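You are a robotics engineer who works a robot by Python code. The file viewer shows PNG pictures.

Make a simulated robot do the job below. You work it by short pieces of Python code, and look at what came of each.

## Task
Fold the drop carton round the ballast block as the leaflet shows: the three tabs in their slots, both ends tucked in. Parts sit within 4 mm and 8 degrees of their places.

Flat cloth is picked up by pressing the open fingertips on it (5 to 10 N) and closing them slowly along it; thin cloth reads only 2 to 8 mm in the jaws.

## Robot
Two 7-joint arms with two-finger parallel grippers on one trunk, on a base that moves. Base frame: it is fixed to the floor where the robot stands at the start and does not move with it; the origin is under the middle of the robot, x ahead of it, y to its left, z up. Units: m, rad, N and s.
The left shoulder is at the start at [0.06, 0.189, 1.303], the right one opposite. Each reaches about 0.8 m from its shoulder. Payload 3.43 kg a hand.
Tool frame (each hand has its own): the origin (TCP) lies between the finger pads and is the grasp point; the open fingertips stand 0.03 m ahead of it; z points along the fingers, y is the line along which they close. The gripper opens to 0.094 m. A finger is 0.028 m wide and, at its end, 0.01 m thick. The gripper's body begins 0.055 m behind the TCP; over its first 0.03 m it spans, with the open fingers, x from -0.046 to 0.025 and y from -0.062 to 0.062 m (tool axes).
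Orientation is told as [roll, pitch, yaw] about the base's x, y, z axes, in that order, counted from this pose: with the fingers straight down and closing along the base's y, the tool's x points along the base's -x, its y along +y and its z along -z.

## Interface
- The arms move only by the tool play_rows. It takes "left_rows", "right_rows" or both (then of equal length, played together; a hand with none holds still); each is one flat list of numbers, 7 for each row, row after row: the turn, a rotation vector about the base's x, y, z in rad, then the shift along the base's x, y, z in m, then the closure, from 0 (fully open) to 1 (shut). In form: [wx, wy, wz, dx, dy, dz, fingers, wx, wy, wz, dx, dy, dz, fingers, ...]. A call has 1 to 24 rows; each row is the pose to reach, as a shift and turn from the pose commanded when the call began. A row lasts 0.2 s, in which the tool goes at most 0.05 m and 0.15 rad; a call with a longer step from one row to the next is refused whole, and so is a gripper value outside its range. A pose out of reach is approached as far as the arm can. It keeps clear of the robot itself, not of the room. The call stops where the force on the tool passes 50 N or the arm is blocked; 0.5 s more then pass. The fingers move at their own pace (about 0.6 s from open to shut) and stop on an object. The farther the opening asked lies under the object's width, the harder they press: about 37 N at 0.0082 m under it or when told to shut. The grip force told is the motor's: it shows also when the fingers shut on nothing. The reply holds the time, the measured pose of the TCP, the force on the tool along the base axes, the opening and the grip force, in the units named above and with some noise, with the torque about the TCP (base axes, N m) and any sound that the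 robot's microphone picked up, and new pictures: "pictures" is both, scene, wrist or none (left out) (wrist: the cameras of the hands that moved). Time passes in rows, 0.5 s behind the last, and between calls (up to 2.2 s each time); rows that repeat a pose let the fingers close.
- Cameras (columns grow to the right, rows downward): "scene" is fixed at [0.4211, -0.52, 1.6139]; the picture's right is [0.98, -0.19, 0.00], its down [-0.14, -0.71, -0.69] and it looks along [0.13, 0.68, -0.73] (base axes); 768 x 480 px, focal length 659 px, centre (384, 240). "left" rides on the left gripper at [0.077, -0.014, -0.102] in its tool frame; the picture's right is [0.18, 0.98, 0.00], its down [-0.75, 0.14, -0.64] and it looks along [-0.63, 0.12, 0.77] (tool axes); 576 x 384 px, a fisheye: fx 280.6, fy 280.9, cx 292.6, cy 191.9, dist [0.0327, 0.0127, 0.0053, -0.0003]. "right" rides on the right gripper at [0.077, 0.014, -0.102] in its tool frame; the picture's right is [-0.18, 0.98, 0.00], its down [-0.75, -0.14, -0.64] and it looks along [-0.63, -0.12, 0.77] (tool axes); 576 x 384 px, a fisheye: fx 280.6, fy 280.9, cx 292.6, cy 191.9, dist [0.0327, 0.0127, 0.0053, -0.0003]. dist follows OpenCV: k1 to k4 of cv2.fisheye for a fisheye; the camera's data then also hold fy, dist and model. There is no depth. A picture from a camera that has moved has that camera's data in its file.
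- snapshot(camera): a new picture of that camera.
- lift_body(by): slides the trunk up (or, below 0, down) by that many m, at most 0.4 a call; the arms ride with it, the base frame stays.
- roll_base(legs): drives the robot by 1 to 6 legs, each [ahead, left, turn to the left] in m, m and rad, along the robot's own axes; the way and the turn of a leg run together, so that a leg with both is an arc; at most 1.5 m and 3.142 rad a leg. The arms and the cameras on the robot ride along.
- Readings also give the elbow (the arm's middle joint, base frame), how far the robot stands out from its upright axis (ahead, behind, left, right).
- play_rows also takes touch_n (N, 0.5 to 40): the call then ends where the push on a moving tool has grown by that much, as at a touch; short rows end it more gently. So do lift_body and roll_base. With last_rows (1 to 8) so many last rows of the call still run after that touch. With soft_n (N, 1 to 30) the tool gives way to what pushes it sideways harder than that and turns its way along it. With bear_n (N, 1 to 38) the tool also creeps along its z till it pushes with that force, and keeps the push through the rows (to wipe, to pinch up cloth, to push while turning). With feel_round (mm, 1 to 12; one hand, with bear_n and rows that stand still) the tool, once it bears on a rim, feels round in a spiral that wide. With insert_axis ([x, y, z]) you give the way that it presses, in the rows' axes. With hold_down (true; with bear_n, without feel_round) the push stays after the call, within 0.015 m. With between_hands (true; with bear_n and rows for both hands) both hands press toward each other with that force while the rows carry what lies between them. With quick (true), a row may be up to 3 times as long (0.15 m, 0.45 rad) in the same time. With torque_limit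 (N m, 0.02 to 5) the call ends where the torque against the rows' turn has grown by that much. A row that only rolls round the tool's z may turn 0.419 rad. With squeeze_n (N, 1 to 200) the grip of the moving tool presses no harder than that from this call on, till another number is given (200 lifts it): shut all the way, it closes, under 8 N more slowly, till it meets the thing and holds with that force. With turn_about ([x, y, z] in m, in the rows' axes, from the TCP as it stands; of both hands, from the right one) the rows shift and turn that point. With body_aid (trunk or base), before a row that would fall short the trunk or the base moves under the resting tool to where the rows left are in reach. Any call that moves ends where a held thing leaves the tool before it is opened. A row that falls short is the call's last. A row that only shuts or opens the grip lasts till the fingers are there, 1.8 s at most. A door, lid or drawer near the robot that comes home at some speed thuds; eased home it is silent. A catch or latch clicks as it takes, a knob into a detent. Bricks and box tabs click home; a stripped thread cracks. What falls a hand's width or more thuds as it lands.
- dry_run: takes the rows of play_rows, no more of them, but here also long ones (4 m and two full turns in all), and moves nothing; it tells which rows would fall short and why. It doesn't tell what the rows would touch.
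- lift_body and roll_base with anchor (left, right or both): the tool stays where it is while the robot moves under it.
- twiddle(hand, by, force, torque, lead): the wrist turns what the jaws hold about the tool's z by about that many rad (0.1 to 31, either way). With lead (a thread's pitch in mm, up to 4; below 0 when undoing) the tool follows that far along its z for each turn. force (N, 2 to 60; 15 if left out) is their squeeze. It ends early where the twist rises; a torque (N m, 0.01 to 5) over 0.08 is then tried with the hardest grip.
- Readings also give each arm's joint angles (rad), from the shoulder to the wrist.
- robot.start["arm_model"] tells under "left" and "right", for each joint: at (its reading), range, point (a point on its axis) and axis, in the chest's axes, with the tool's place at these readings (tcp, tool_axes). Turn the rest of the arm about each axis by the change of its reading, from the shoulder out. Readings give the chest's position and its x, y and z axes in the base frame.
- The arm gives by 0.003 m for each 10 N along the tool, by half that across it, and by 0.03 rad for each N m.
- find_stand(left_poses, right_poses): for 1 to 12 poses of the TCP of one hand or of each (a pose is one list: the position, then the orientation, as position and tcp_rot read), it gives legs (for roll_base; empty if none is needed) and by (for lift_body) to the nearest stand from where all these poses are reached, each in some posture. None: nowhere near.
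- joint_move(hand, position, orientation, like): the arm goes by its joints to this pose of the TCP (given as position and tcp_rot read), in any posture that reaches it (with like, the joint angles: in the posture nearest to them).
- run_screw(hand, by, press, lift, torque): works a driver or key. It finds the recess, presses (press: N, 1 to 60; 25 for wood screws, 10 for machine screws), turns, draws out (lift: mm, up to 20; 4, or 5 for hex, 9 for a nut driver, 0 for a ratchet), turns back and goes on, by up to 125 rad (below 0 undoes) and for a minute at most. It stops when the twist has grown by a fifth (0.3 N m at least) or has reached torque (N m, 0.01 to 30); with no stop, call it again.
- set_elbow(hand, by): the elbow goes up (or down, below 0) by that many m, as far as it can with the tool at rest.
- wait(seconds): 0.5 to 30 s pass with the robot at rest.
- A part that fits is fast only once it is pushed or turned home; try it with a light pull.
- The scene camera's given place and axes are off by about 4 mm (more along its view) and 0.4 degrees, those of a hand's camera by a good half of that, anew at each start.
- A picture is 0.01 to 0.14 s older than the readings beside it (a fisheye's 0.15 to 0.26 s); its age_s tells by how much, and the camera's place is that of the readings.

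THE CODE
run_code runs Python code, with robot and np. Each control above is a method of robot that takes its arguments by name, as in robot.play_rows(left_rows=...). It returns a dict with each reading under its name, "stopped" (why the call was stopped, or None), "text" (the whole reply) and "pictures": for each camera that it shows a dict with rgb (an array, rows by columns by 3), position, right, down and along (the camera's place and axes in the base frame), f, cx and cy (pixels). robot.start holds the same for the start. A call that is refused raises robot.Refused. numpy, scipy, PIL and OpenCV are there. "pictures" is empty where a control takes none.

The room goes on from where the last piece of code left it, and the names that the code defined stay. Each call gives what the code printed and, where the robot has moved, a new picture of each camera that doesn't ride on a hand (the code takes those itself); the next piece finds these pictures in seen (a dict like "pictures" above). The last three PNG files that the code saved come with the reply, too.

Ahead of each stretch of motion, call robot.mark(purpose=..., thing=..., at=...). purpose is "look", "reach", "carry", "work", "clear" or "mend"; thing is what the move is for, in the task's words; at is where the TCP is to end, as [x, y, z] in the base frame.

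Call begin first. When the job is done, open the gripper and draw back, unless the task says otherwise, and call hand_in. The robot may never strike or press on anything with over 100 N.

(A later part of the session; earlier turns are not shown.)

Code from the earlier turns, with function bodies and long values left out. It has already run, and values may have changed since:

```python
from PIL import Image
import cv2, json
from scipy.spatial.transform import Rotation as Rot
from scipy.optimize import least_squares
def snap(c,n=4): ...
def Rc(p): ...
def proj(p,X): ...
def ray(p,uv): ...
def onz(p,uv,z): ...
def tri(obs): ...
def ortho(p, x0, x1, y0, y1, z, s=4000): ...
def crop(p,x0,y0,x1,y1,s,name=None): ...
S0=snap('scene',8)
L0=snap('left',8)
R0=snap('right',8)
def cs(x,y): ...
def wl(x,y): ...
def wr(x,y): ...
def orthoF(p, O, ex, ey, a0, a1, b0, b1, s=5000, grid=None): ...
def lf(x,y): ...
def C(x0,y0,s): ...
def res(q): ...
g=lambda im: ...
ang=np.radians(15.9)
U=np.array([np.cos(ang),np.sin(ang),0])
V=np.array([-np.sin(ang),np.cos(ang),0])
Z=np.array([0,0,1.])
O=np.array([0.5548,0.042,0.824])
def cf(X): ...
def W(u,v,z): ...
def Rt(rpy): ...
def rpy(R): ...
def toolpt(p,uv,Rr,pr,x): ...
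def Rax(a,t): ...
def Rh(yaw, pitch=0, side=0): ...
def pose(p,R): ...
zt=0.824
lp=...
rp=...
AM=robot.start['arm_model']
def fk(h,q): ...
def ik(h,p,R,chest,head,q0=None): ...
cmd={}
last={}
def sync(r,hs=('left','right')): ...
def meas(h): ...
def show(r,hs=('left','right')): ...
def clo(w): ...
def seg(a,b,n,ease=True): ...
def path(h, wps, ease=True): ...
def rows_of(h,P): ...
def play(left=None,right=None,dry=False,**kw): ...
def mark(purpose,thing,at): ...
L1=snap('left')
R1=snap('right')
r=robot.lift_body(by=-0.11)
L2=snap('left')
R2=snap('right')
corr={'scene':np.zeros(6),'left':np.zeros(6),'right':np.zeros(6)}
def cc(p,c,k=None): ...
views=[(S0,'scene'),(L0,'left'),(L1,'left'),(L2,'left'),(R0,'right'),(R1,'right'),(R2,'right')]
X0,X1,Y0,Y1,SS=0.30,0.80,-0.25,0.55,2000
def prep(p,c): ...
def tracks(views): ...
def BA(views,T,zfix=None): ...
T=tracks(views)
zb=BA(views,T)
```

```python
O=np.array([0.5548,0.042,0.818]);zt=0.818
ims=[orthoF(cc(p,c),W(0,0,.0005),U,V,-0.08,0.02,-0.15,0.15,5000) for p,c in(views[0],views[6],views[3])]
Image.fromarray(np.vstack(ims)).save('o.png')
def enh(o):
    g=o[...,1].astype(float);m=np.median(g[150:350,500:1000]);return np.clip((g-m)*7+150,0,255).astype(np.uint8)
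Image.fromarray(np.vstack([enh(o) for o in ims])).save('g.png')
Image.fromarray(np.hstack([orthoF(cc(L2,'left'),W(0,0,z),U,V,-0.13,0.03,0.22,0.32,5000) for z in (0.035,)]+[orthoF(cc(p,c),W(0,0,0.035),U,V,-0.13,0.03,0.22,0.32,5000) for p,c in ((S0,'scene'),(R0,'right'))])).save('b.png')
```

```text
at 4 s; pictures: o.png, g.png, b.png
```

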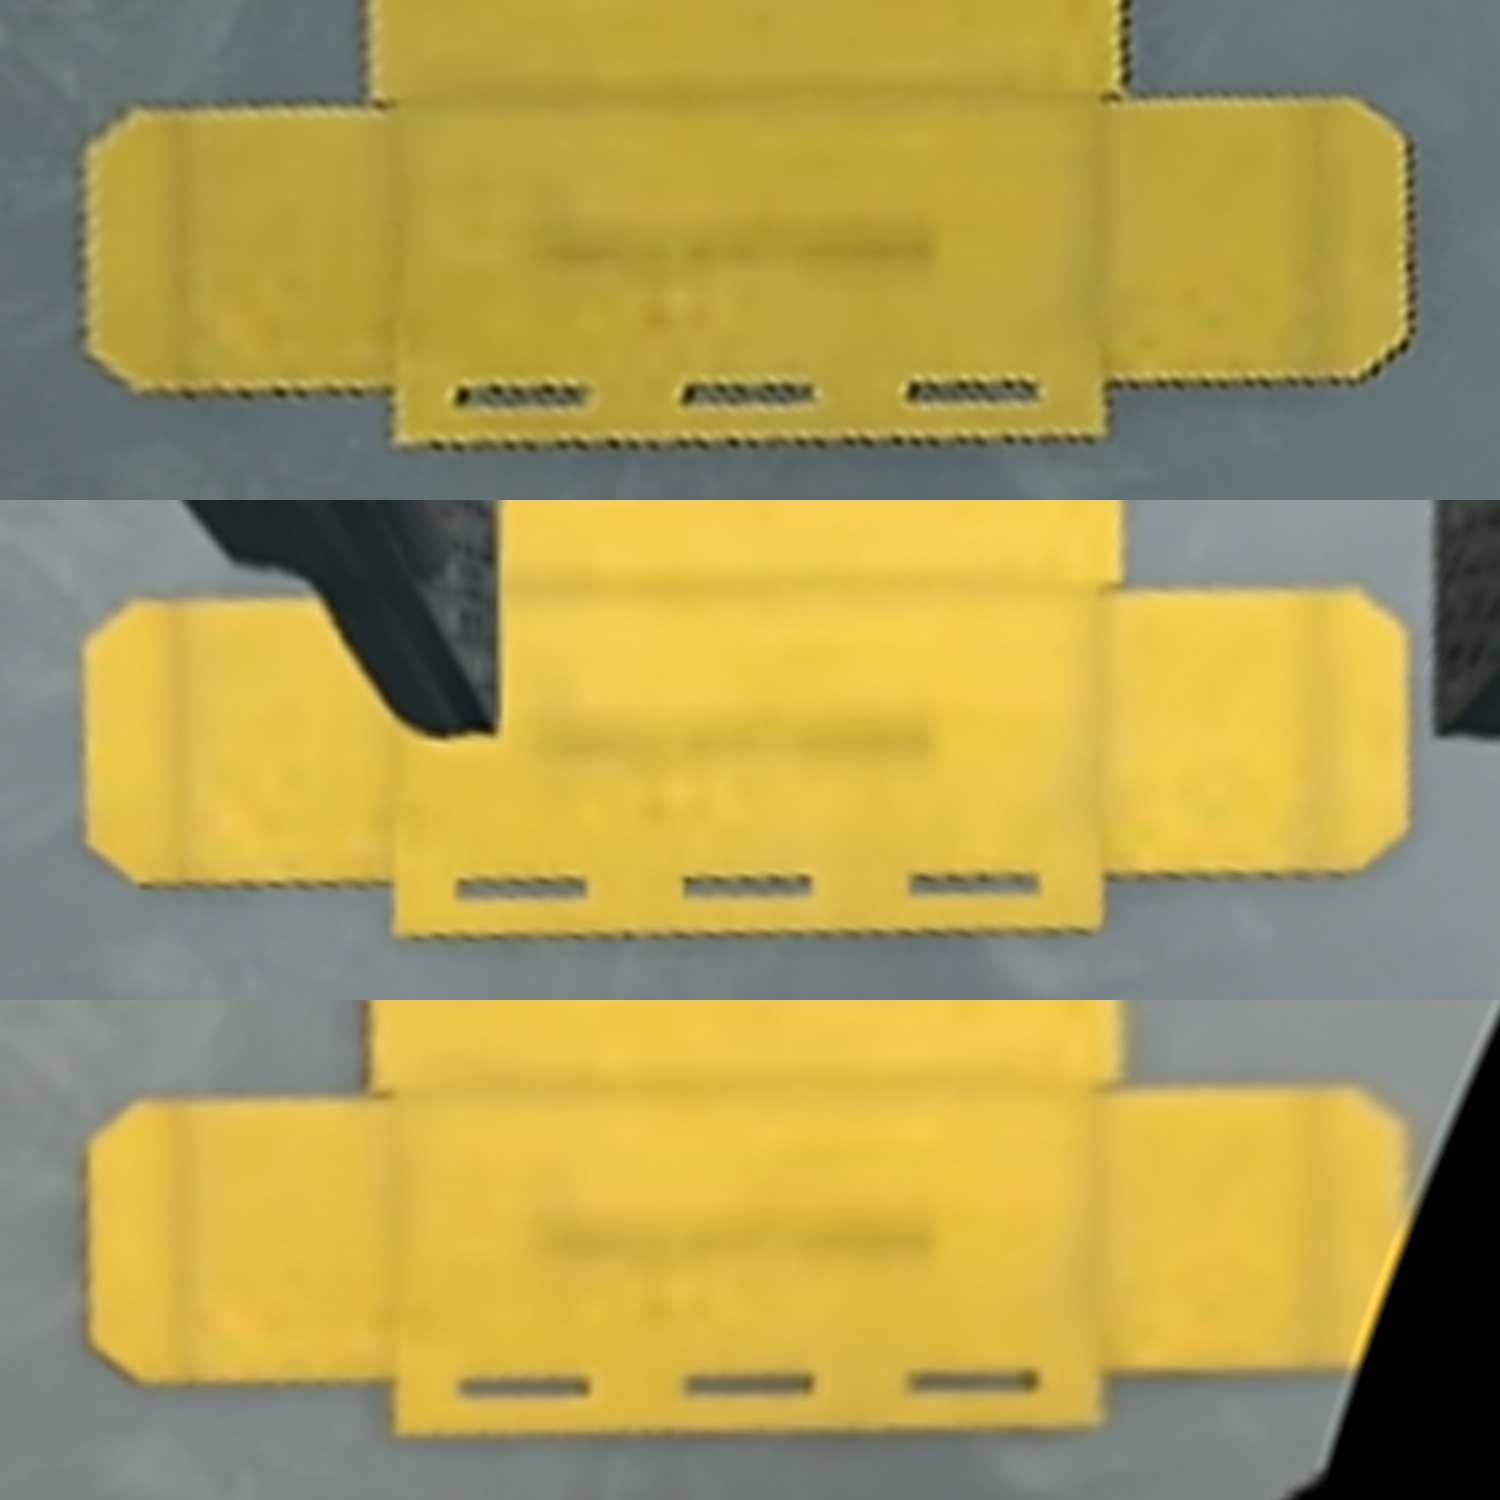

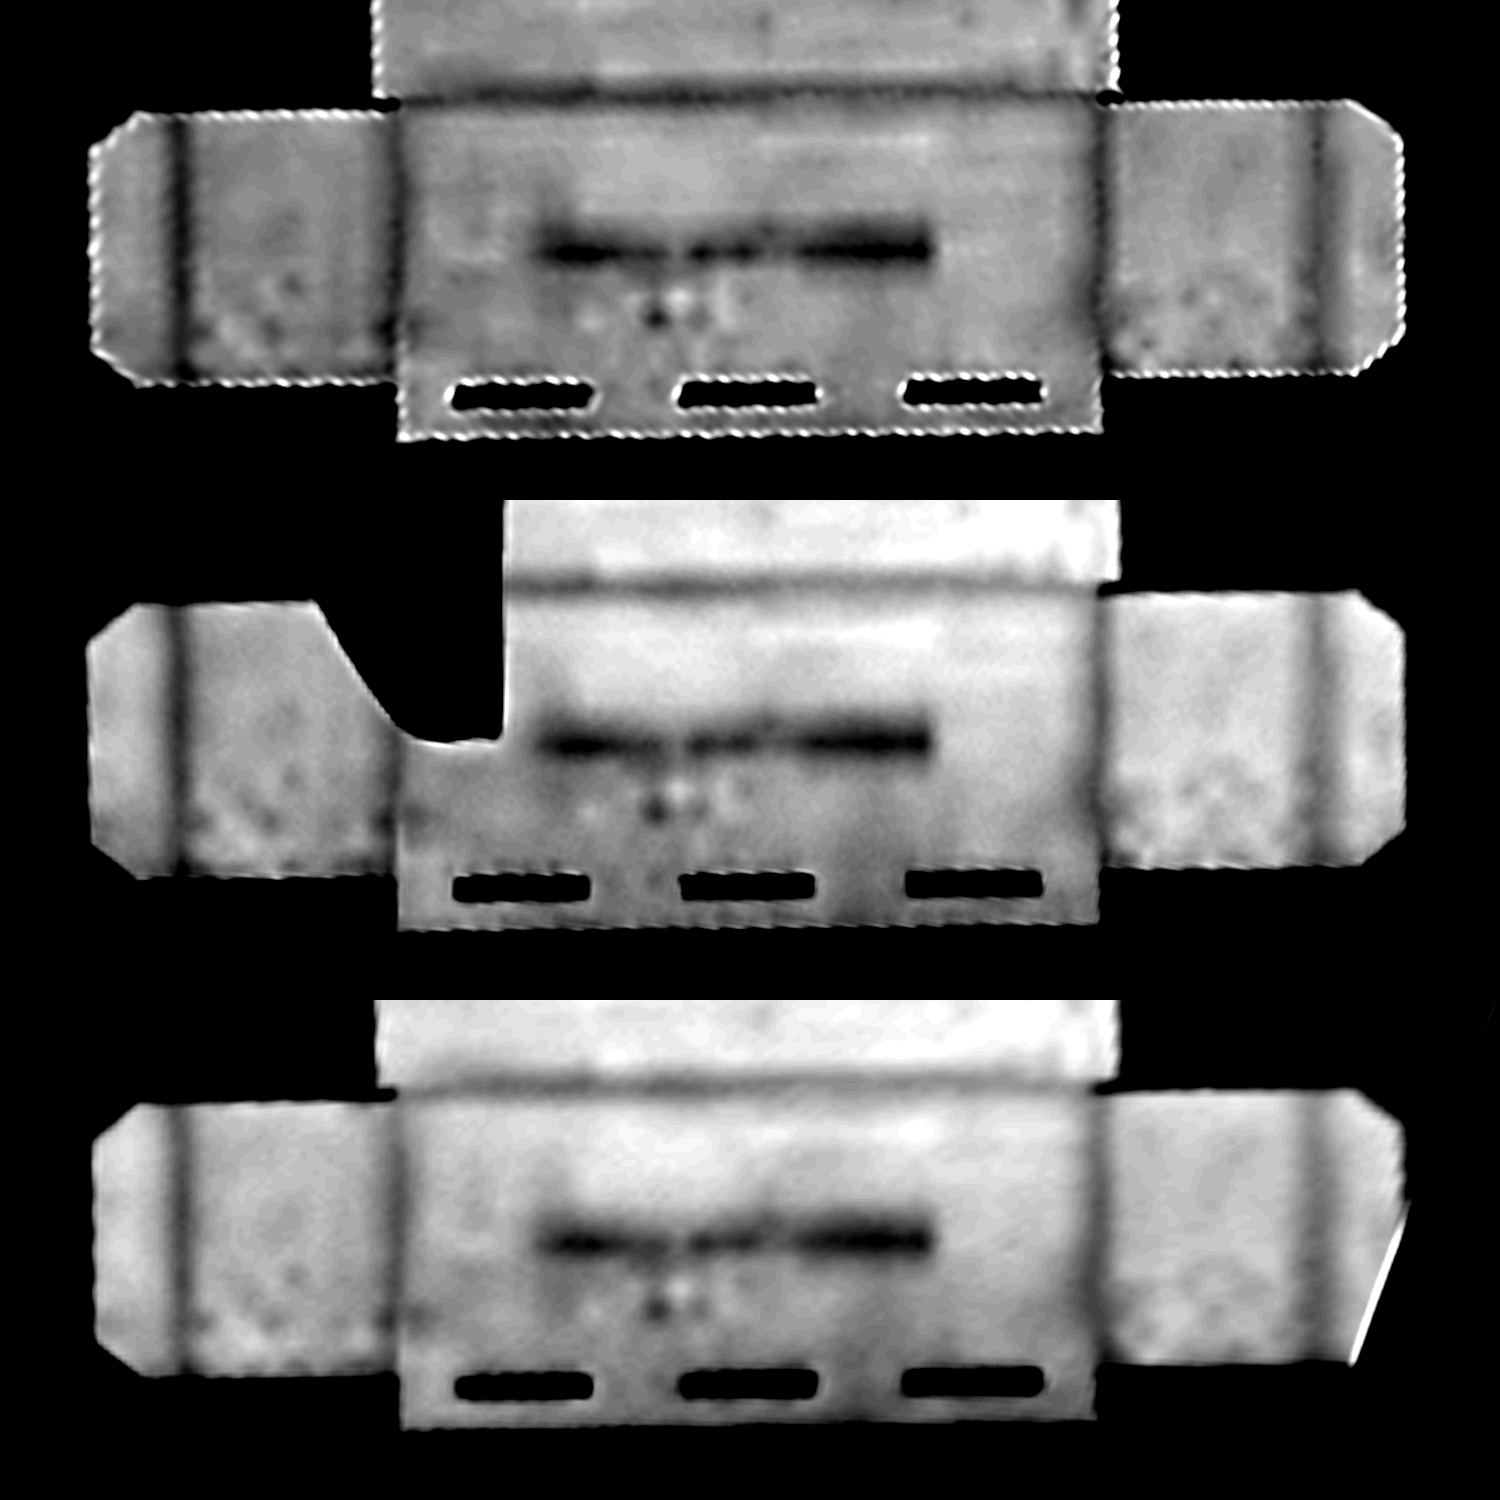

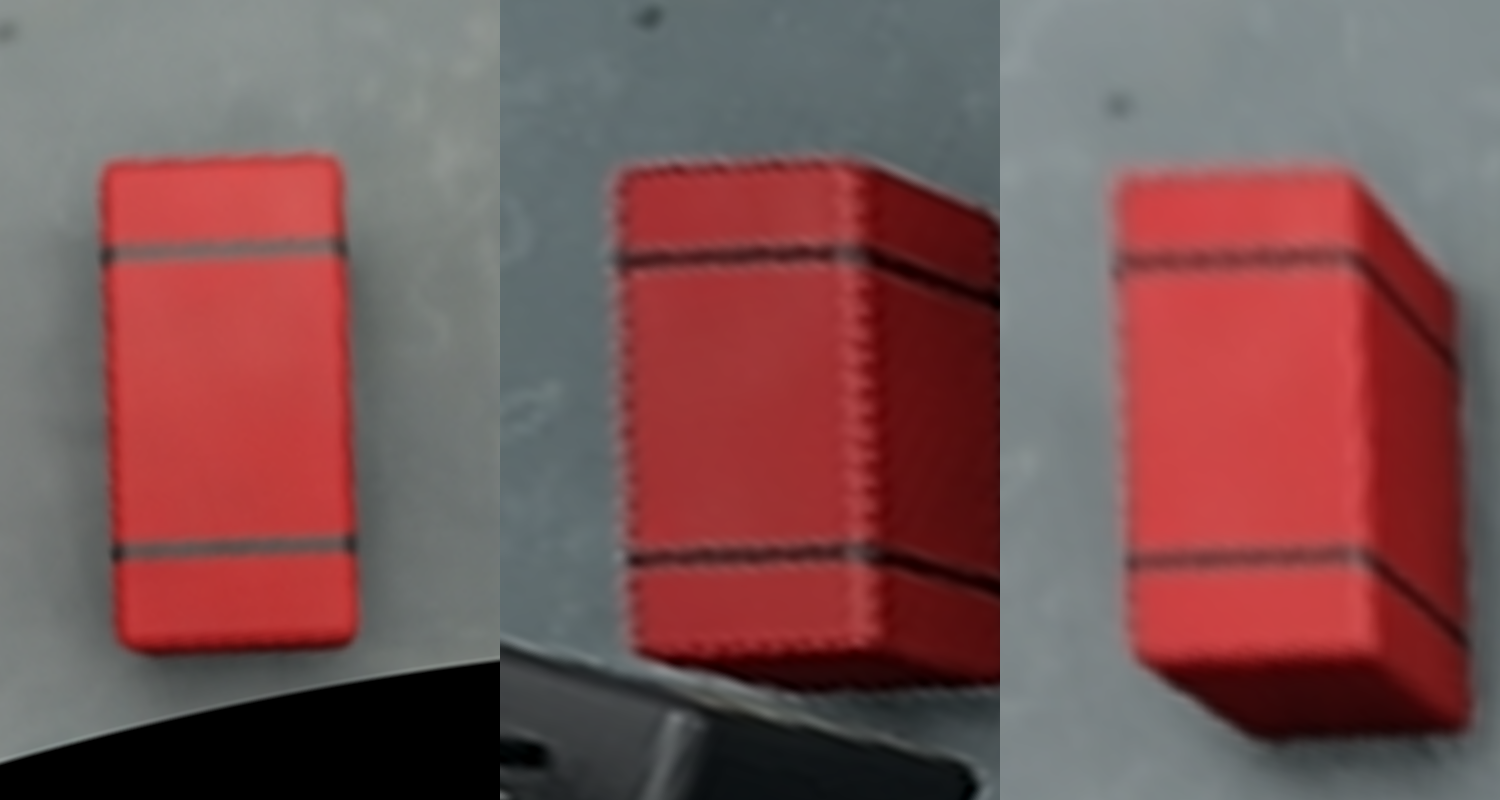

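```python
Bk=W(-0.0505,0.274,0);
O=O+0.0022*U;ang=np.radians(16.55);U=np.array([np.cos(ang),np.sin(ang),0]);V=np.array([-np.sin(ang),np.cos(ang),0])
Rb=Rh(17.7-16.55)
mark('reach','ballast block',Bk+0.040*Z)
PL=path('left',[(Bk+0.10*Z,Rb,clo(0.075),6),(Bk+0.040*Z,None,None,6),(None,None,None,1)])
PR=path('right',[(W(0.085,-0.13,0.085),Rh(90),0,13)])
print(max(np.linalg.norm(Rot.from_matrix(b[1]@a[1].T).as_rotvec()) for a,b in zip(PR,PR[1:])))
PR=seg(cmd['right'],[W(0.085,-0.13,0.085),Rh(90),0],13,False)
r=play(PL,PR)
L3=snap('left');R3=snap('right');S3=snap('scene')
crop(L3,0,0,576,384,2,'l.png');crop(R3,60,0,516,280,3,'r.png')
```

```text
0.15209369343644633
t 6.8 stopped: stopped in row 13 (left hand): the force on the tool passed its limit at 53 N (the readings are from after the stop); the commanded pose is now the measured one
  > left joints allow a turn about the tool's z of: [4.189, -3.142]
  > right joints allow a turn about the tool's z of: [4.189, -1.745]
  > stops so far: 1, the hardest at 53 N
  > stopped in row 13 (left hand): the force on the tool passed its limit at 53 N (the readings are from after the stop); the commanded pose is now the measured one
  left uvz mm [-44.3 278.7  64.4] err [0. 0. 0.] [0. 0. 0.] F [2.4 1.6 3.7] M [ 0.16 -0.06 -0.11] w 0.0747 gf 1.2
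  right uvz mm [  60.1 -112.7   96.6] err [0. 0. 0.] [0. 0. 0.] F [ 0.3 -0.8 -1.2] M [-0.01  0.01  0.  ] w 0.0943 gf 0.0
at 7 s; hardest force stop 53 N; pictures: scene, l.png, r.png
```

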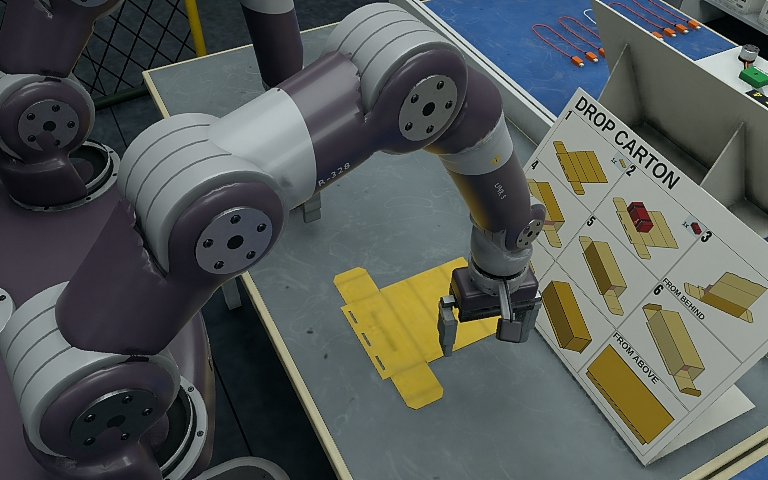

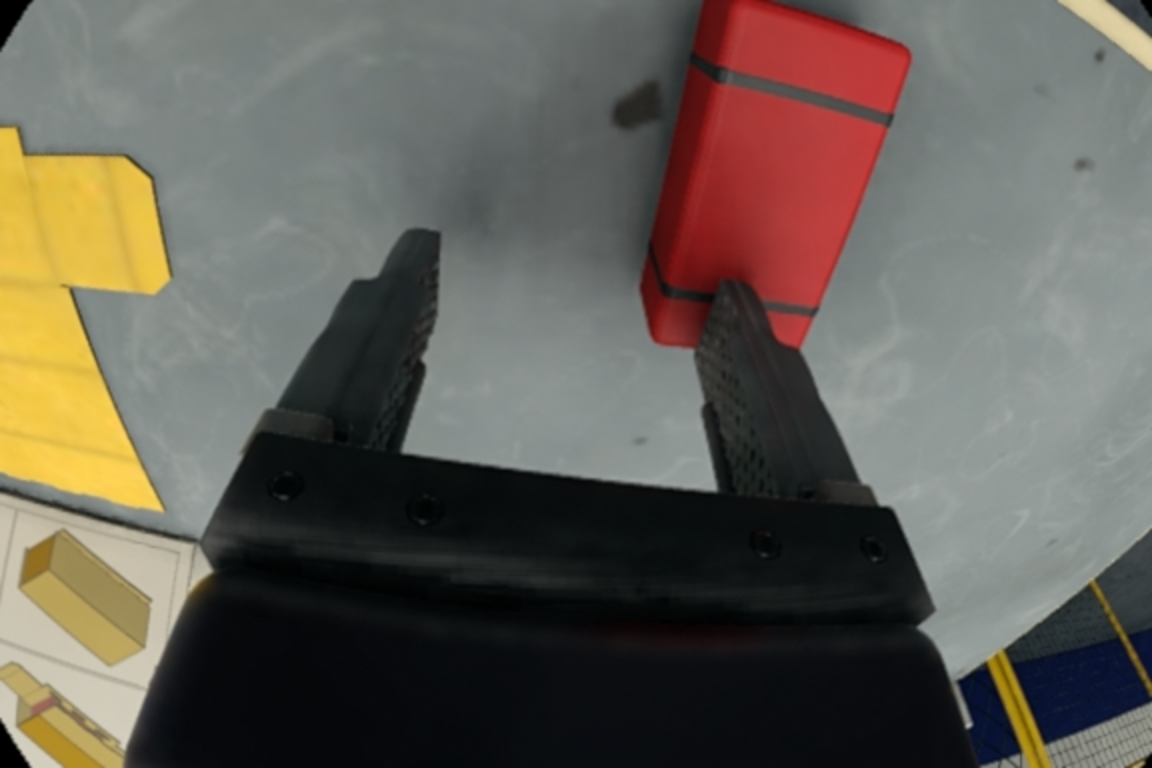

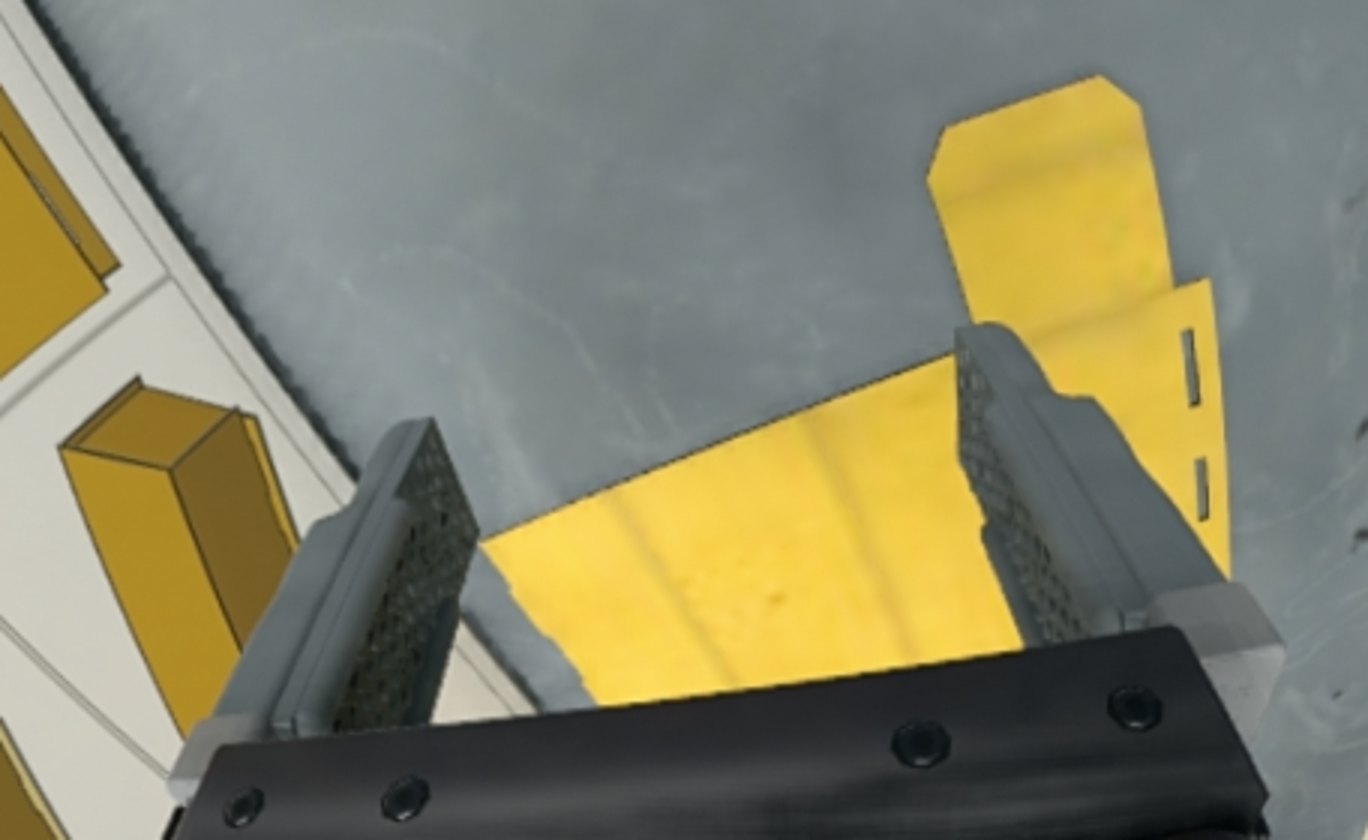

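```python
print(r['text']);print(cf(Bk))
print([ (cf(p)*1000).round(1) for p,_,_ in PL])
ims=[orthoF(cc(p,c),W(0,0,z),U,V,-0.15,0.05,0.2,0.38,2700) for z in(0.033,0.0) for p,c in ((L2,'left'),(L3,'left'),(S0,'scene'))]
Image.fromarray(np.vstack([np.hstack(ims[:3]),np.hstack(ims[3:])])).save('b.png')
crop(S3,230,130,400,290,6,'s.png')
```

```text
time: 6.8
left_position: [0.4351, 0.2971, 0.8824]
left_tcp_rot: [0.033, -0.003, 0.302]
left_force: [1.8, 2.2, 3.7]
left_moment: [0.17, -0.01, -0.11]
left_width: 0.0747
left_gripper_force: 1.2
left_joint angles: [0.194, 0.585, 0.614, 1.81, -0.269, 0.126, 0.099]
left_elbow: [0.3732, 0.2554, 1.3539]
right_position: [0.6466, -0.0483, 0.9146]
right_tcp_rot: [0.005, 0.007, 1.609]
right_force: [0.5, -0.7, -1.2]
right_moment: [-0.01, 0.01, 0.0]
right_width: 0.0943
right_gripper_force: 0.0
right_joint angles: [-0.134, 0.794, 0.321, 1.548, -0.009, 0.483, -1.189]
right_elbow: [0.5029, -0.1109, 1.3458]
left joints allow a turn about the tool's z of: [4.189, -3.142]
right joints allow a turn about the tool's z of: [4.189, -1.745]
trunk travel left (down, up): [-0.769, 0.221]
robot x, y, heading: [0.1419, -0.055, 0.275]
stands out: [0.548, 0.256, 0.311, 0.261]
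chest position: [0.1474, -0.0518, 1.1938]
chest axes: [[0.9622, 0.2723, -0.0026], [-0.2723, 0.9622, -0.0011], [0.0022, 0.0018, 1.0]]
stops so far: 1, the hardest at 53 N
stopped in row 13 (left hand): the force on the tool passed its limit at 53 N (the readings are from after the stop); the commanded pose is now the measured one
[-0.04958824  0.27458022  0.        ]
[array([-37.2, 269.3, 183.7]), array([-39.7, 270.3, 166.9]), array([-42.5, 271.6, 147.5]), array([-45.4, 272.8, 128.2]), array([-47.9, 273.9, 111.4]), array([-49.6, 274.6, 100. ]), array([-49.6, 274.6,  92.8]), array([-49.6, 274.6,  82.2]), array([-49.6, 274.6,  70. ]), array([-49.6, 274.6,  57.8]), array([-49.6, 274.6,  47.2]), array([-49.6, 274.6,  40. ]), array([-49.6, 274.6,  40. ])]
at 7 s; pictures: b.png, s.png
```

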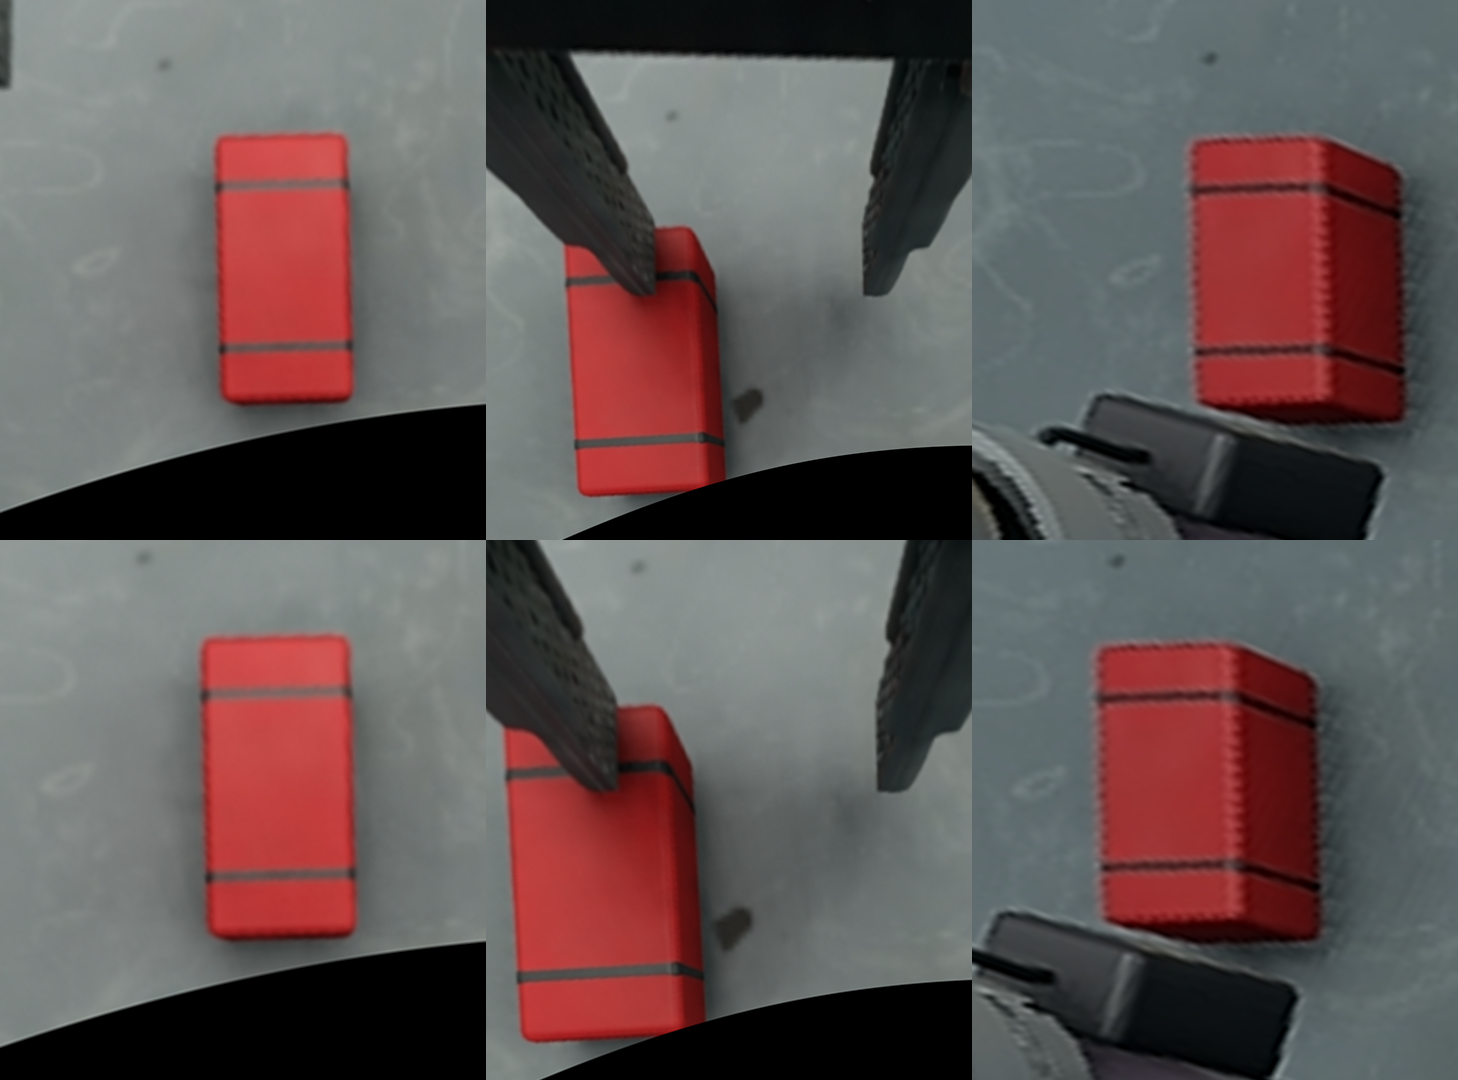

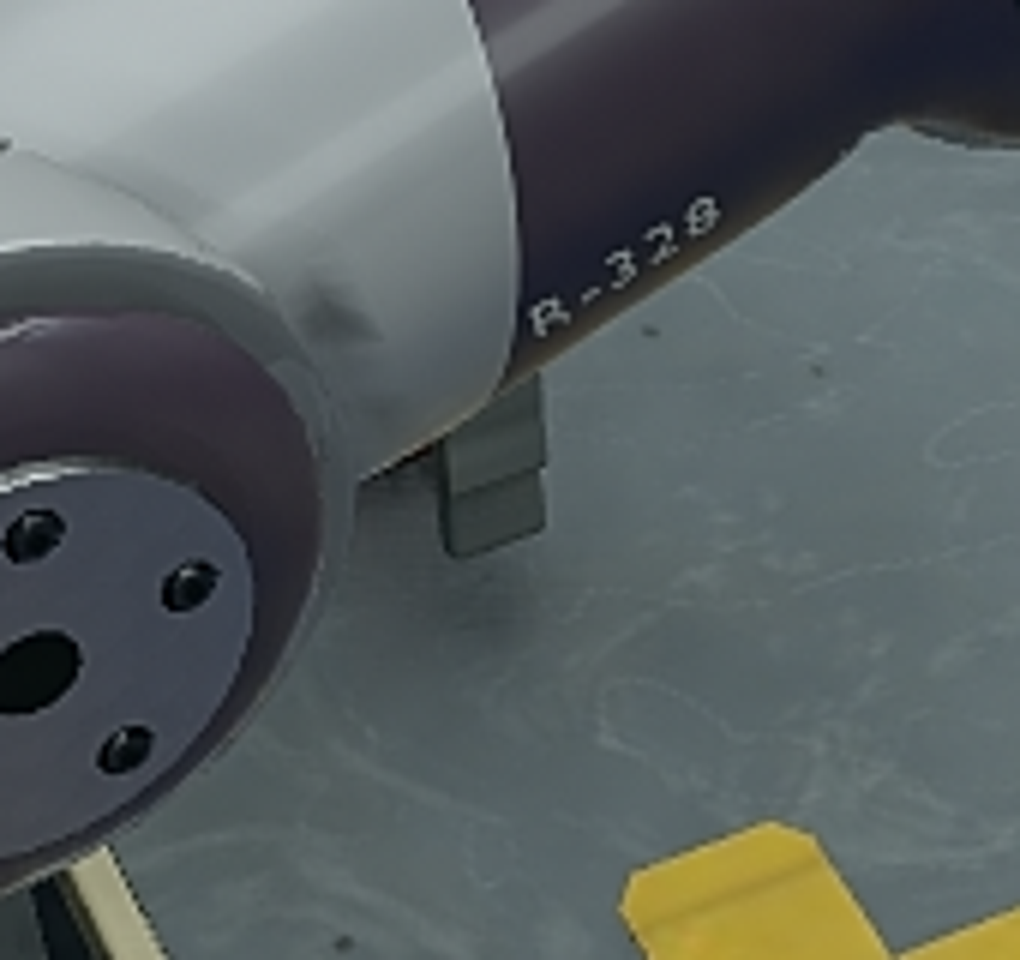

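```python
Bk=W(-0.0833,0.3244,0);Rb=Rh(3.3)
mark('mend','ballast block',Bk+0.082*Z)
p0=cmd['left'][0]
PL=path('left',[(p0+0.016*Z,None,None,2),(Bk+0.082*Z,Rb,clo(0.085),4),(None,None,None,1)])
PR=path('right',[(W(0.085,-0.13,0.085),Rh(90),0,6)])
r=play(PL,PR)
L4=snap('left');R4=snap('right');S4=snap('scene')
ims=[orthoF(cc(L4,'left'),Bk+0.033*Z,U,V,-0.08,0.08,-0.07,0.07,5000)]
im=ims[0].copy();cv2.drawMarker(im,(350,400),(0,255,0),cv2.MARKER_CROSS,60,1);Image.fromarray(im).save('b.png')
crop(R4,60,0,516,280,3,'r.png')
```

```text
t 9.9 stopped: None
  > left joints allow a turn about the tool's z of: [2.618, -5.934]
  > right joints allow a turn about the tool's z of: [4.363, -1.396]
  > stops so far: 1, the hardest at 53 N
  left uvz mm [-87.8 322.5  81. ] err [-4.5 -1.9 -1. ] [-1.   0.1  0. ] F [ 0.7 -0.1 -0.6] M [ 0.02 -0.02  0.02] w 0.085 gf 0.2
  right uvz mm [  83.5 -131.8   86.4] err [-1.5 -1.8  1.4] [0.3 0.1 0.1] F [-0.4  0.  -0.1] M [-0.01 -0.02  0.  ] w 0.0943 gf 0.0
at 10 s; pictures: scene, b.png, r.png
```

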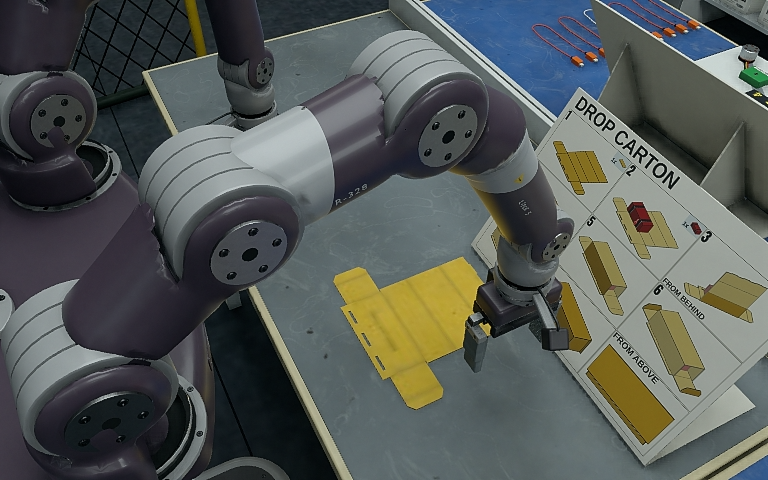

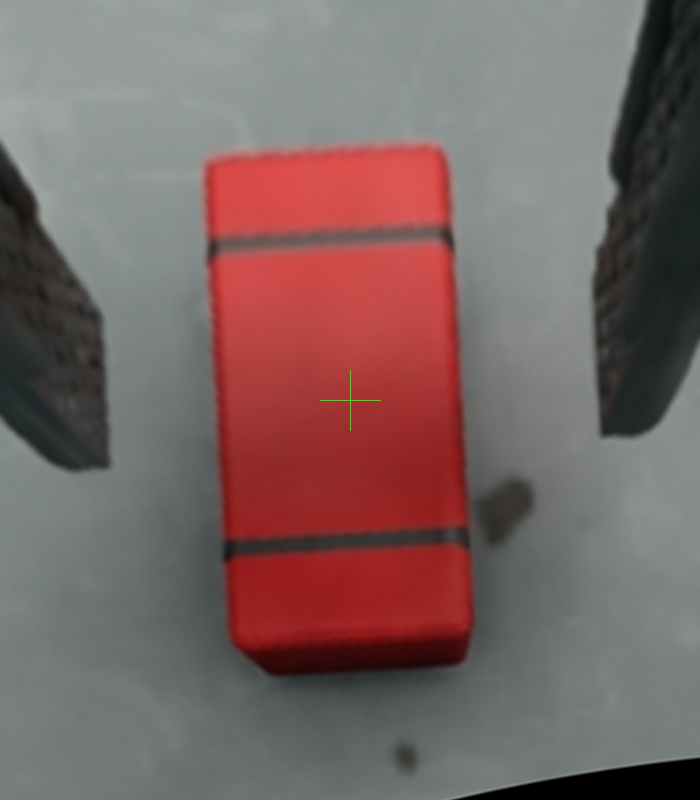

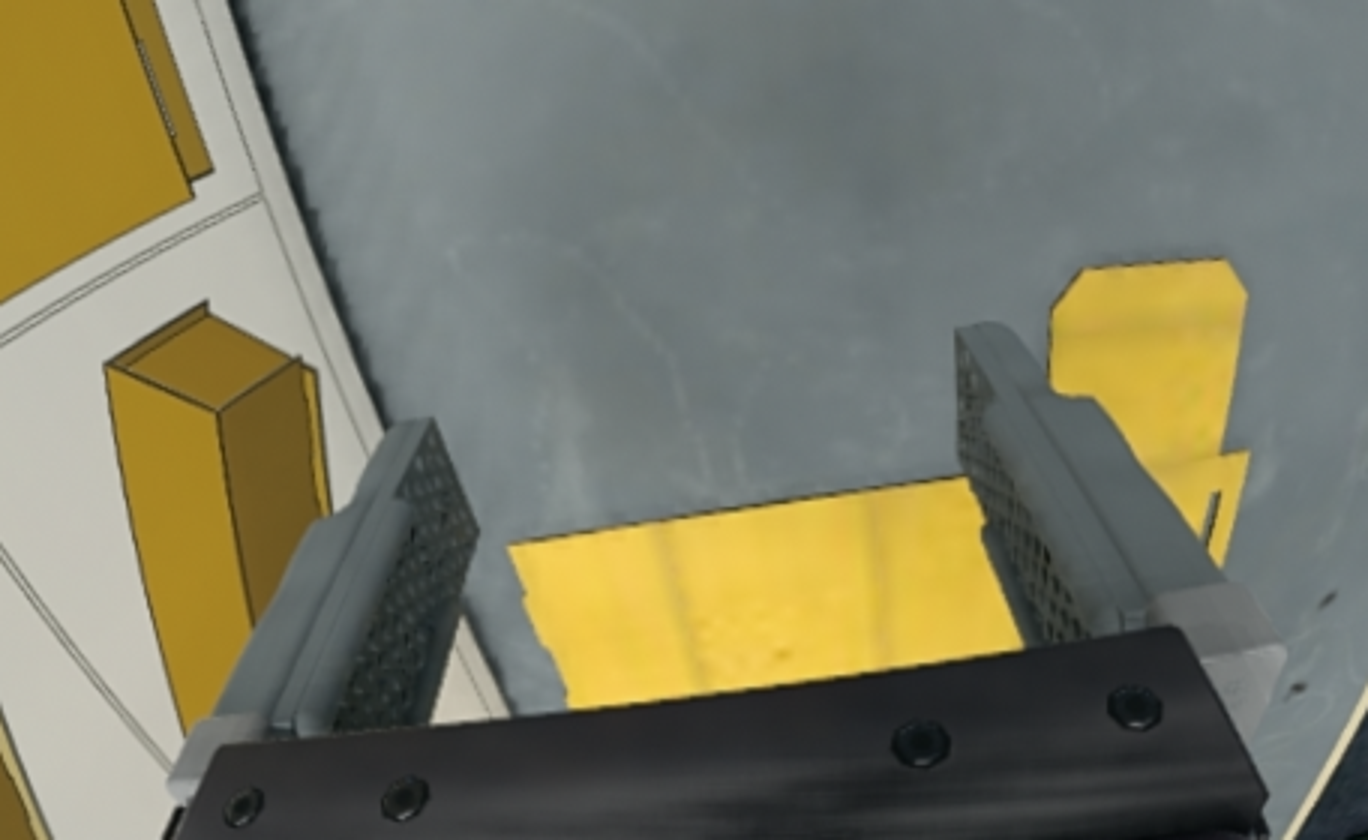

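```python
print(last['left_joint angles'],last['right_joint angles'])
r=robot.snapshot(camera='left');print(r['text'])
L5=snap('left');print(L5['position'],L4['position'])
im=orthoF(cc(L5,'left'),Bk+0.033*Z,U,V,-0.08,0.08,-0.07,0.07,5000).copy();cv2.drawMarker(im,(350,400),(0,255,0),cv2.MARKER_CROSS,60,1);Image.fromarray(im).save('b.png')
```

```text
[0.405, 0.52, 0.59, 1.95, 0.147, 0.091, -0.483] [-0.082, 0.878, 0.291, 1.445, 0.01, 0.525, -1.511]
taken
[0.3123 0.2885 1.0037] [0.3123 0.2885 1.0037]
at 10 s; pictures: b.png
```

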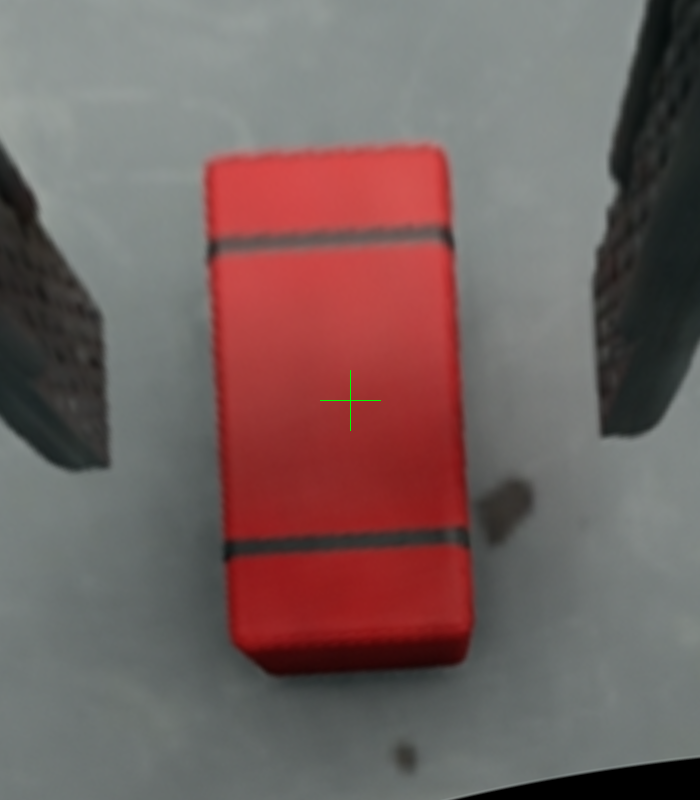

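```python
sync(last)
Bk=W(-0.0816,0.3266,0);Rb=Rh(3.0)
mark('reach','ballast block',Bk+0.041*Z)
r=play(path('left',[(Bk+0.066*Z,Rb,clo(0.08),2),(Bk+0.041*Z,Rb,clo(0.07),3)]),touch_n=8)
if not r['stopped']:
    r=play(path('left',[(None,None,1,1),(None,None,1,2)]))
L6=snap('left')
im=orthoF(cc(L6,'left'),Bk+0.033*Z,U,V,-0.08,0.08,-0.07,0.07,5000).copy();cv2.drawMarker(im,(350,400),(0,255,0),cv2.MARKER_CROSS,60,1);Image.fromarray(im).save('b.png')
crop(L6,0,0,576,384,2,'l.png')
```

```text
t 12.0 stopped: None
  > left joints allow a turn about the tool's z of: [5.411, -6.109]
  > stops so far: 1, the hardest at 53 N
  left uvz mm [-81.5 325.6  41.9] err [ 0.1 -1.   0.9] [-0.   0.2  0. ] F [-0.9 -0.1 -0.5] M [ 0.   -0.02 -0.03] w 0.0701 gf 0.0
  right uvz mm [  83.7 -131.7   86.2] err [ 0.2  0.1 -0.2] [0. 0. 0.] F [-0.4 -0.2  0.4] M [-0.02  0.05  0.02] w 0.0943 gf 0.2
t 13.0 stopped: None
  > left joints allow a turn about the tool's z of: [5.411, -6.109]
  > stops so far: 1, the hardest at 53 N
  left uvz mm [-81.9 325.4  42. ] err [-0.3 -1.2  1. ] [-0.   0.2  0.2] F [-1.1  0.3  0.3] M [ 0.14 -0.07  0.04] w 0.0495 gf 36.8
  right uvz mm [  83.5 -131.5   86.4] err [-0.   0.3  0. ] [0. 0. 0.] F [0.2 0.3 0.7] M [-0.02 -0.03  0.01] w 0.0943 gf 0.2
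at 13 s; pictures: scene, b.png, l.png
```

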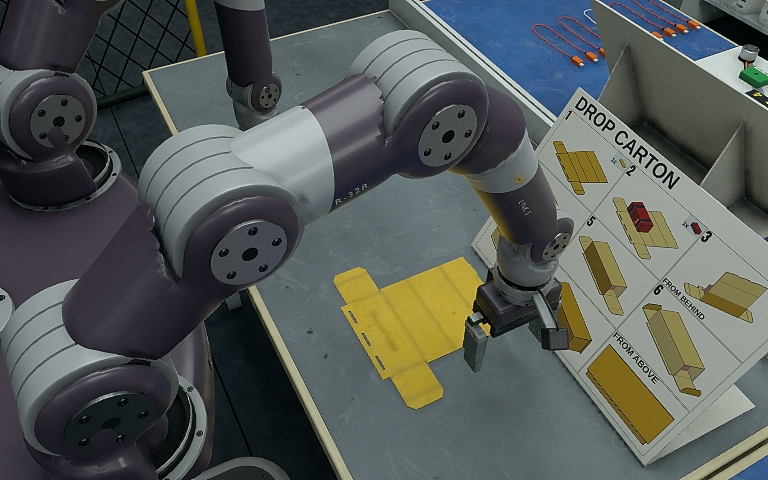

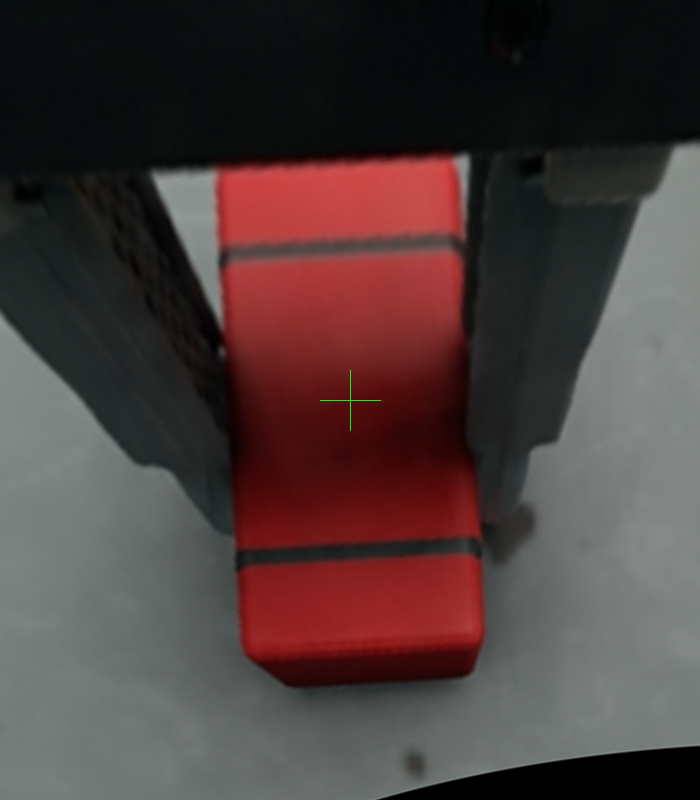

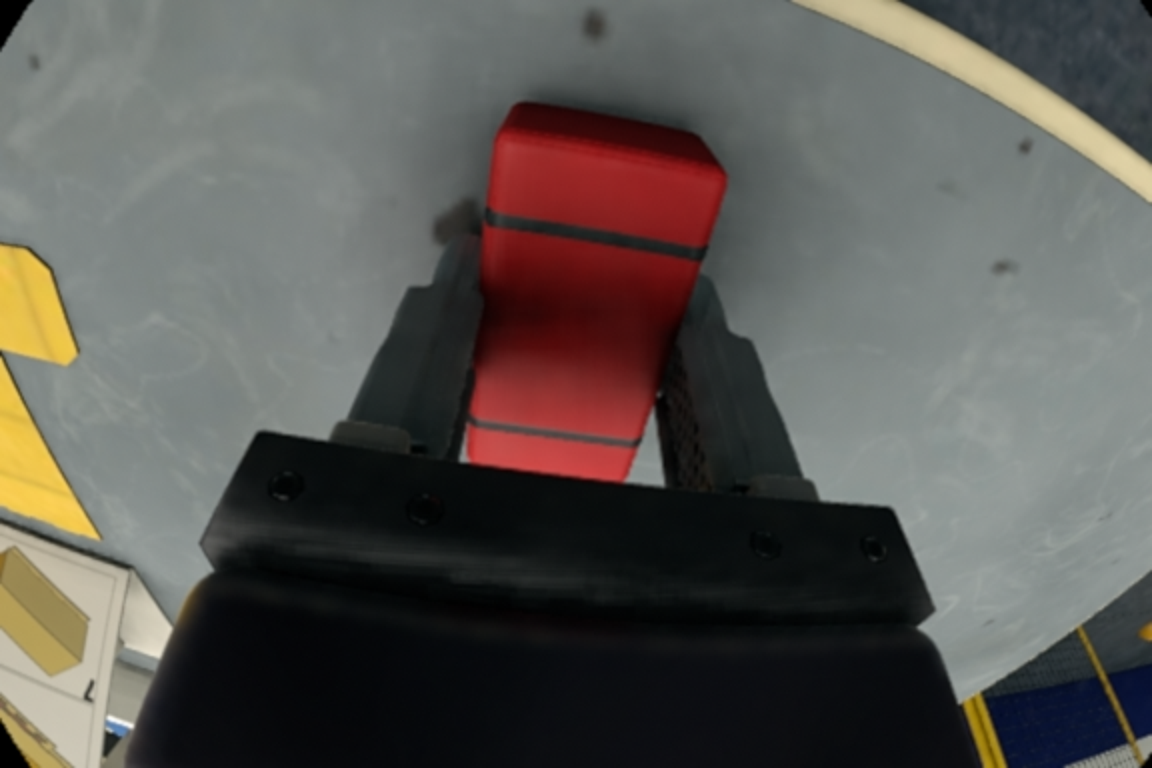

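```python
from scipy.interpolate import CubicSpline, PchipInterpolator
def flow(h,wps,ends=True):
    # smooth path through (p,R,g,n) waypoints
    cur=cmd[h];ts=[0];X=[np.r_[cur[0],0,0,0,cur[2]]];R0_=cur[1]
    for p,R,g,n in wps:
        x=X[-1].copy()
        if p is not None:x[:3]=p
        if R is not None:x[3:6]=Rot.from_matrix(R@R0_.T).as_rotvec()
        if g is not None:x[6]=g
        X.append(x);ts.append(ts[-1]+n)
    Y=PchipInterpolator(ts,np.array(X))(np.arange(1,ts[-1]+1))
    P=[[y[:3],Rot.from_rotvec(y[3:6]).as_matrix()@R0_,float(np.clip(y[6],0,1))] for y in Y]
    Q=[cur]+P
    print('max step',max(np.linalg.norm(b[0]-a[0]) for a,b in zip(Q,Q[1:])).round(4),max(np.linalg.norm(Rot.from_matrix(b[1]@a[1].T).as_rotvec()) for a,b in zip(Q,Q[1:])).round(3),'rows',len(P))
    return P
tg=W(-0.030,0,0.056)
mark('carry','ballast block',W(-0.030,0,0.043))
PL=flow('left',[(W(-0.080,0.318,0.068),Rh(-5),1,2),(W(-0.05,0.16,0.085),Rh(-45),1,5),(W(-0.031,0.012,0.068),Rh(-85),1,5),(tg,Rh(-90),1,2),(None,None,None,3)])
play(PL,dry=True)
r=play(PL);print(last['left_joint angles'])
L7=snap('left');R7=snap('right');S7=snap('scene')
crop(L7,0,0,576,384,2,'l.png');crop(R7,0,0,576,384,2,'r.png')
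Image.fromarray(np.vstack([orthoF(cc(p,c),W(0,0,.0005),U,V,-0.09,0.03,-0.15,0.15,5000) for p,c in((S7,'scene'),(L7,'left'))])).save('o.png')
```

```text
max step 0.0402 0.165 rows 17
every row is in reach
Traceback (most recent call last):
  File "code17", line 21, in <module>
    r=play(PL);print(last['left_joint angles'])
  File "code8", line 63, in play
    r=robot.play_rows(**a,**kw)
Refused: row 5 steps farther than a row can; nothing moved
at 13 s; pictures: scene
```

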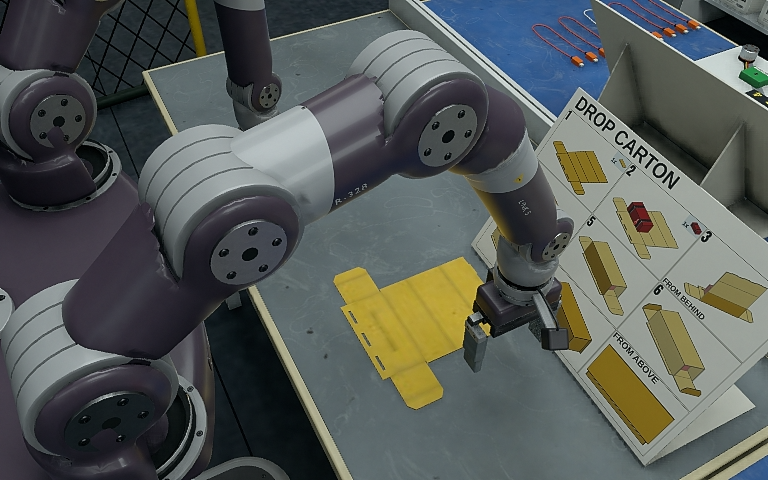

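```python
PL=flow('left',[(W(-0.080,0.318,0.068),Rh(-5),1,2),(W(-0.05,0.16,0.085),Rh(-45),1,6),(W(-0.031,0.012,0.068),Rh(-85),1,6),(tg,Rh(-90),1,2),(None,None,None,3)])
r=play(PL);print(last['left_joint angles'])
L7=snap('left');R7=snap('right');S7=snap('scene')
crop(L7,0,0,576,384,2,'l.png');crop(R7,0,0,576,384,2,'r.png')
Image.fromarray(np.vstack([orthoF(cc(p,c),W(0,0,.0005),U,V,-0.09,0.03,-0.15,0.15,5000) for p,c in((S7,'scene'),(L7,'left'))])).save('o.png')
```

```text
max step 0.0332 0.134 rows 19
t 16.9 stopped: None
  > left joints allow a turn about the tool's z of: [1.92, -4.014]
  > stops so far: 1, the hardest at 53 N
  left uvz mm [-30.8  -2.   56.7] err [-0.8 -2.   0.7] [0.1 0.  0.1] F [ 0.4  0.5 -2.9] M [ 0.01  0.02 -0.01] w 0.0495 gf 36.8
  right uvz mm [  83.6 -133.3   84.2] err [ 0.1 -1.5 -2.2] [0.1 0.1 0. ] F [-0.1 -1.   0.6] M [ 0.02 -0.01  0.02] w 0.0943 gf 0.1
[-0.565, 0.81, 0.407, 1.614, -0.003, 0.309, -0.986]
at 17 s; pictures: scene, l.png, r.png, o.png
```

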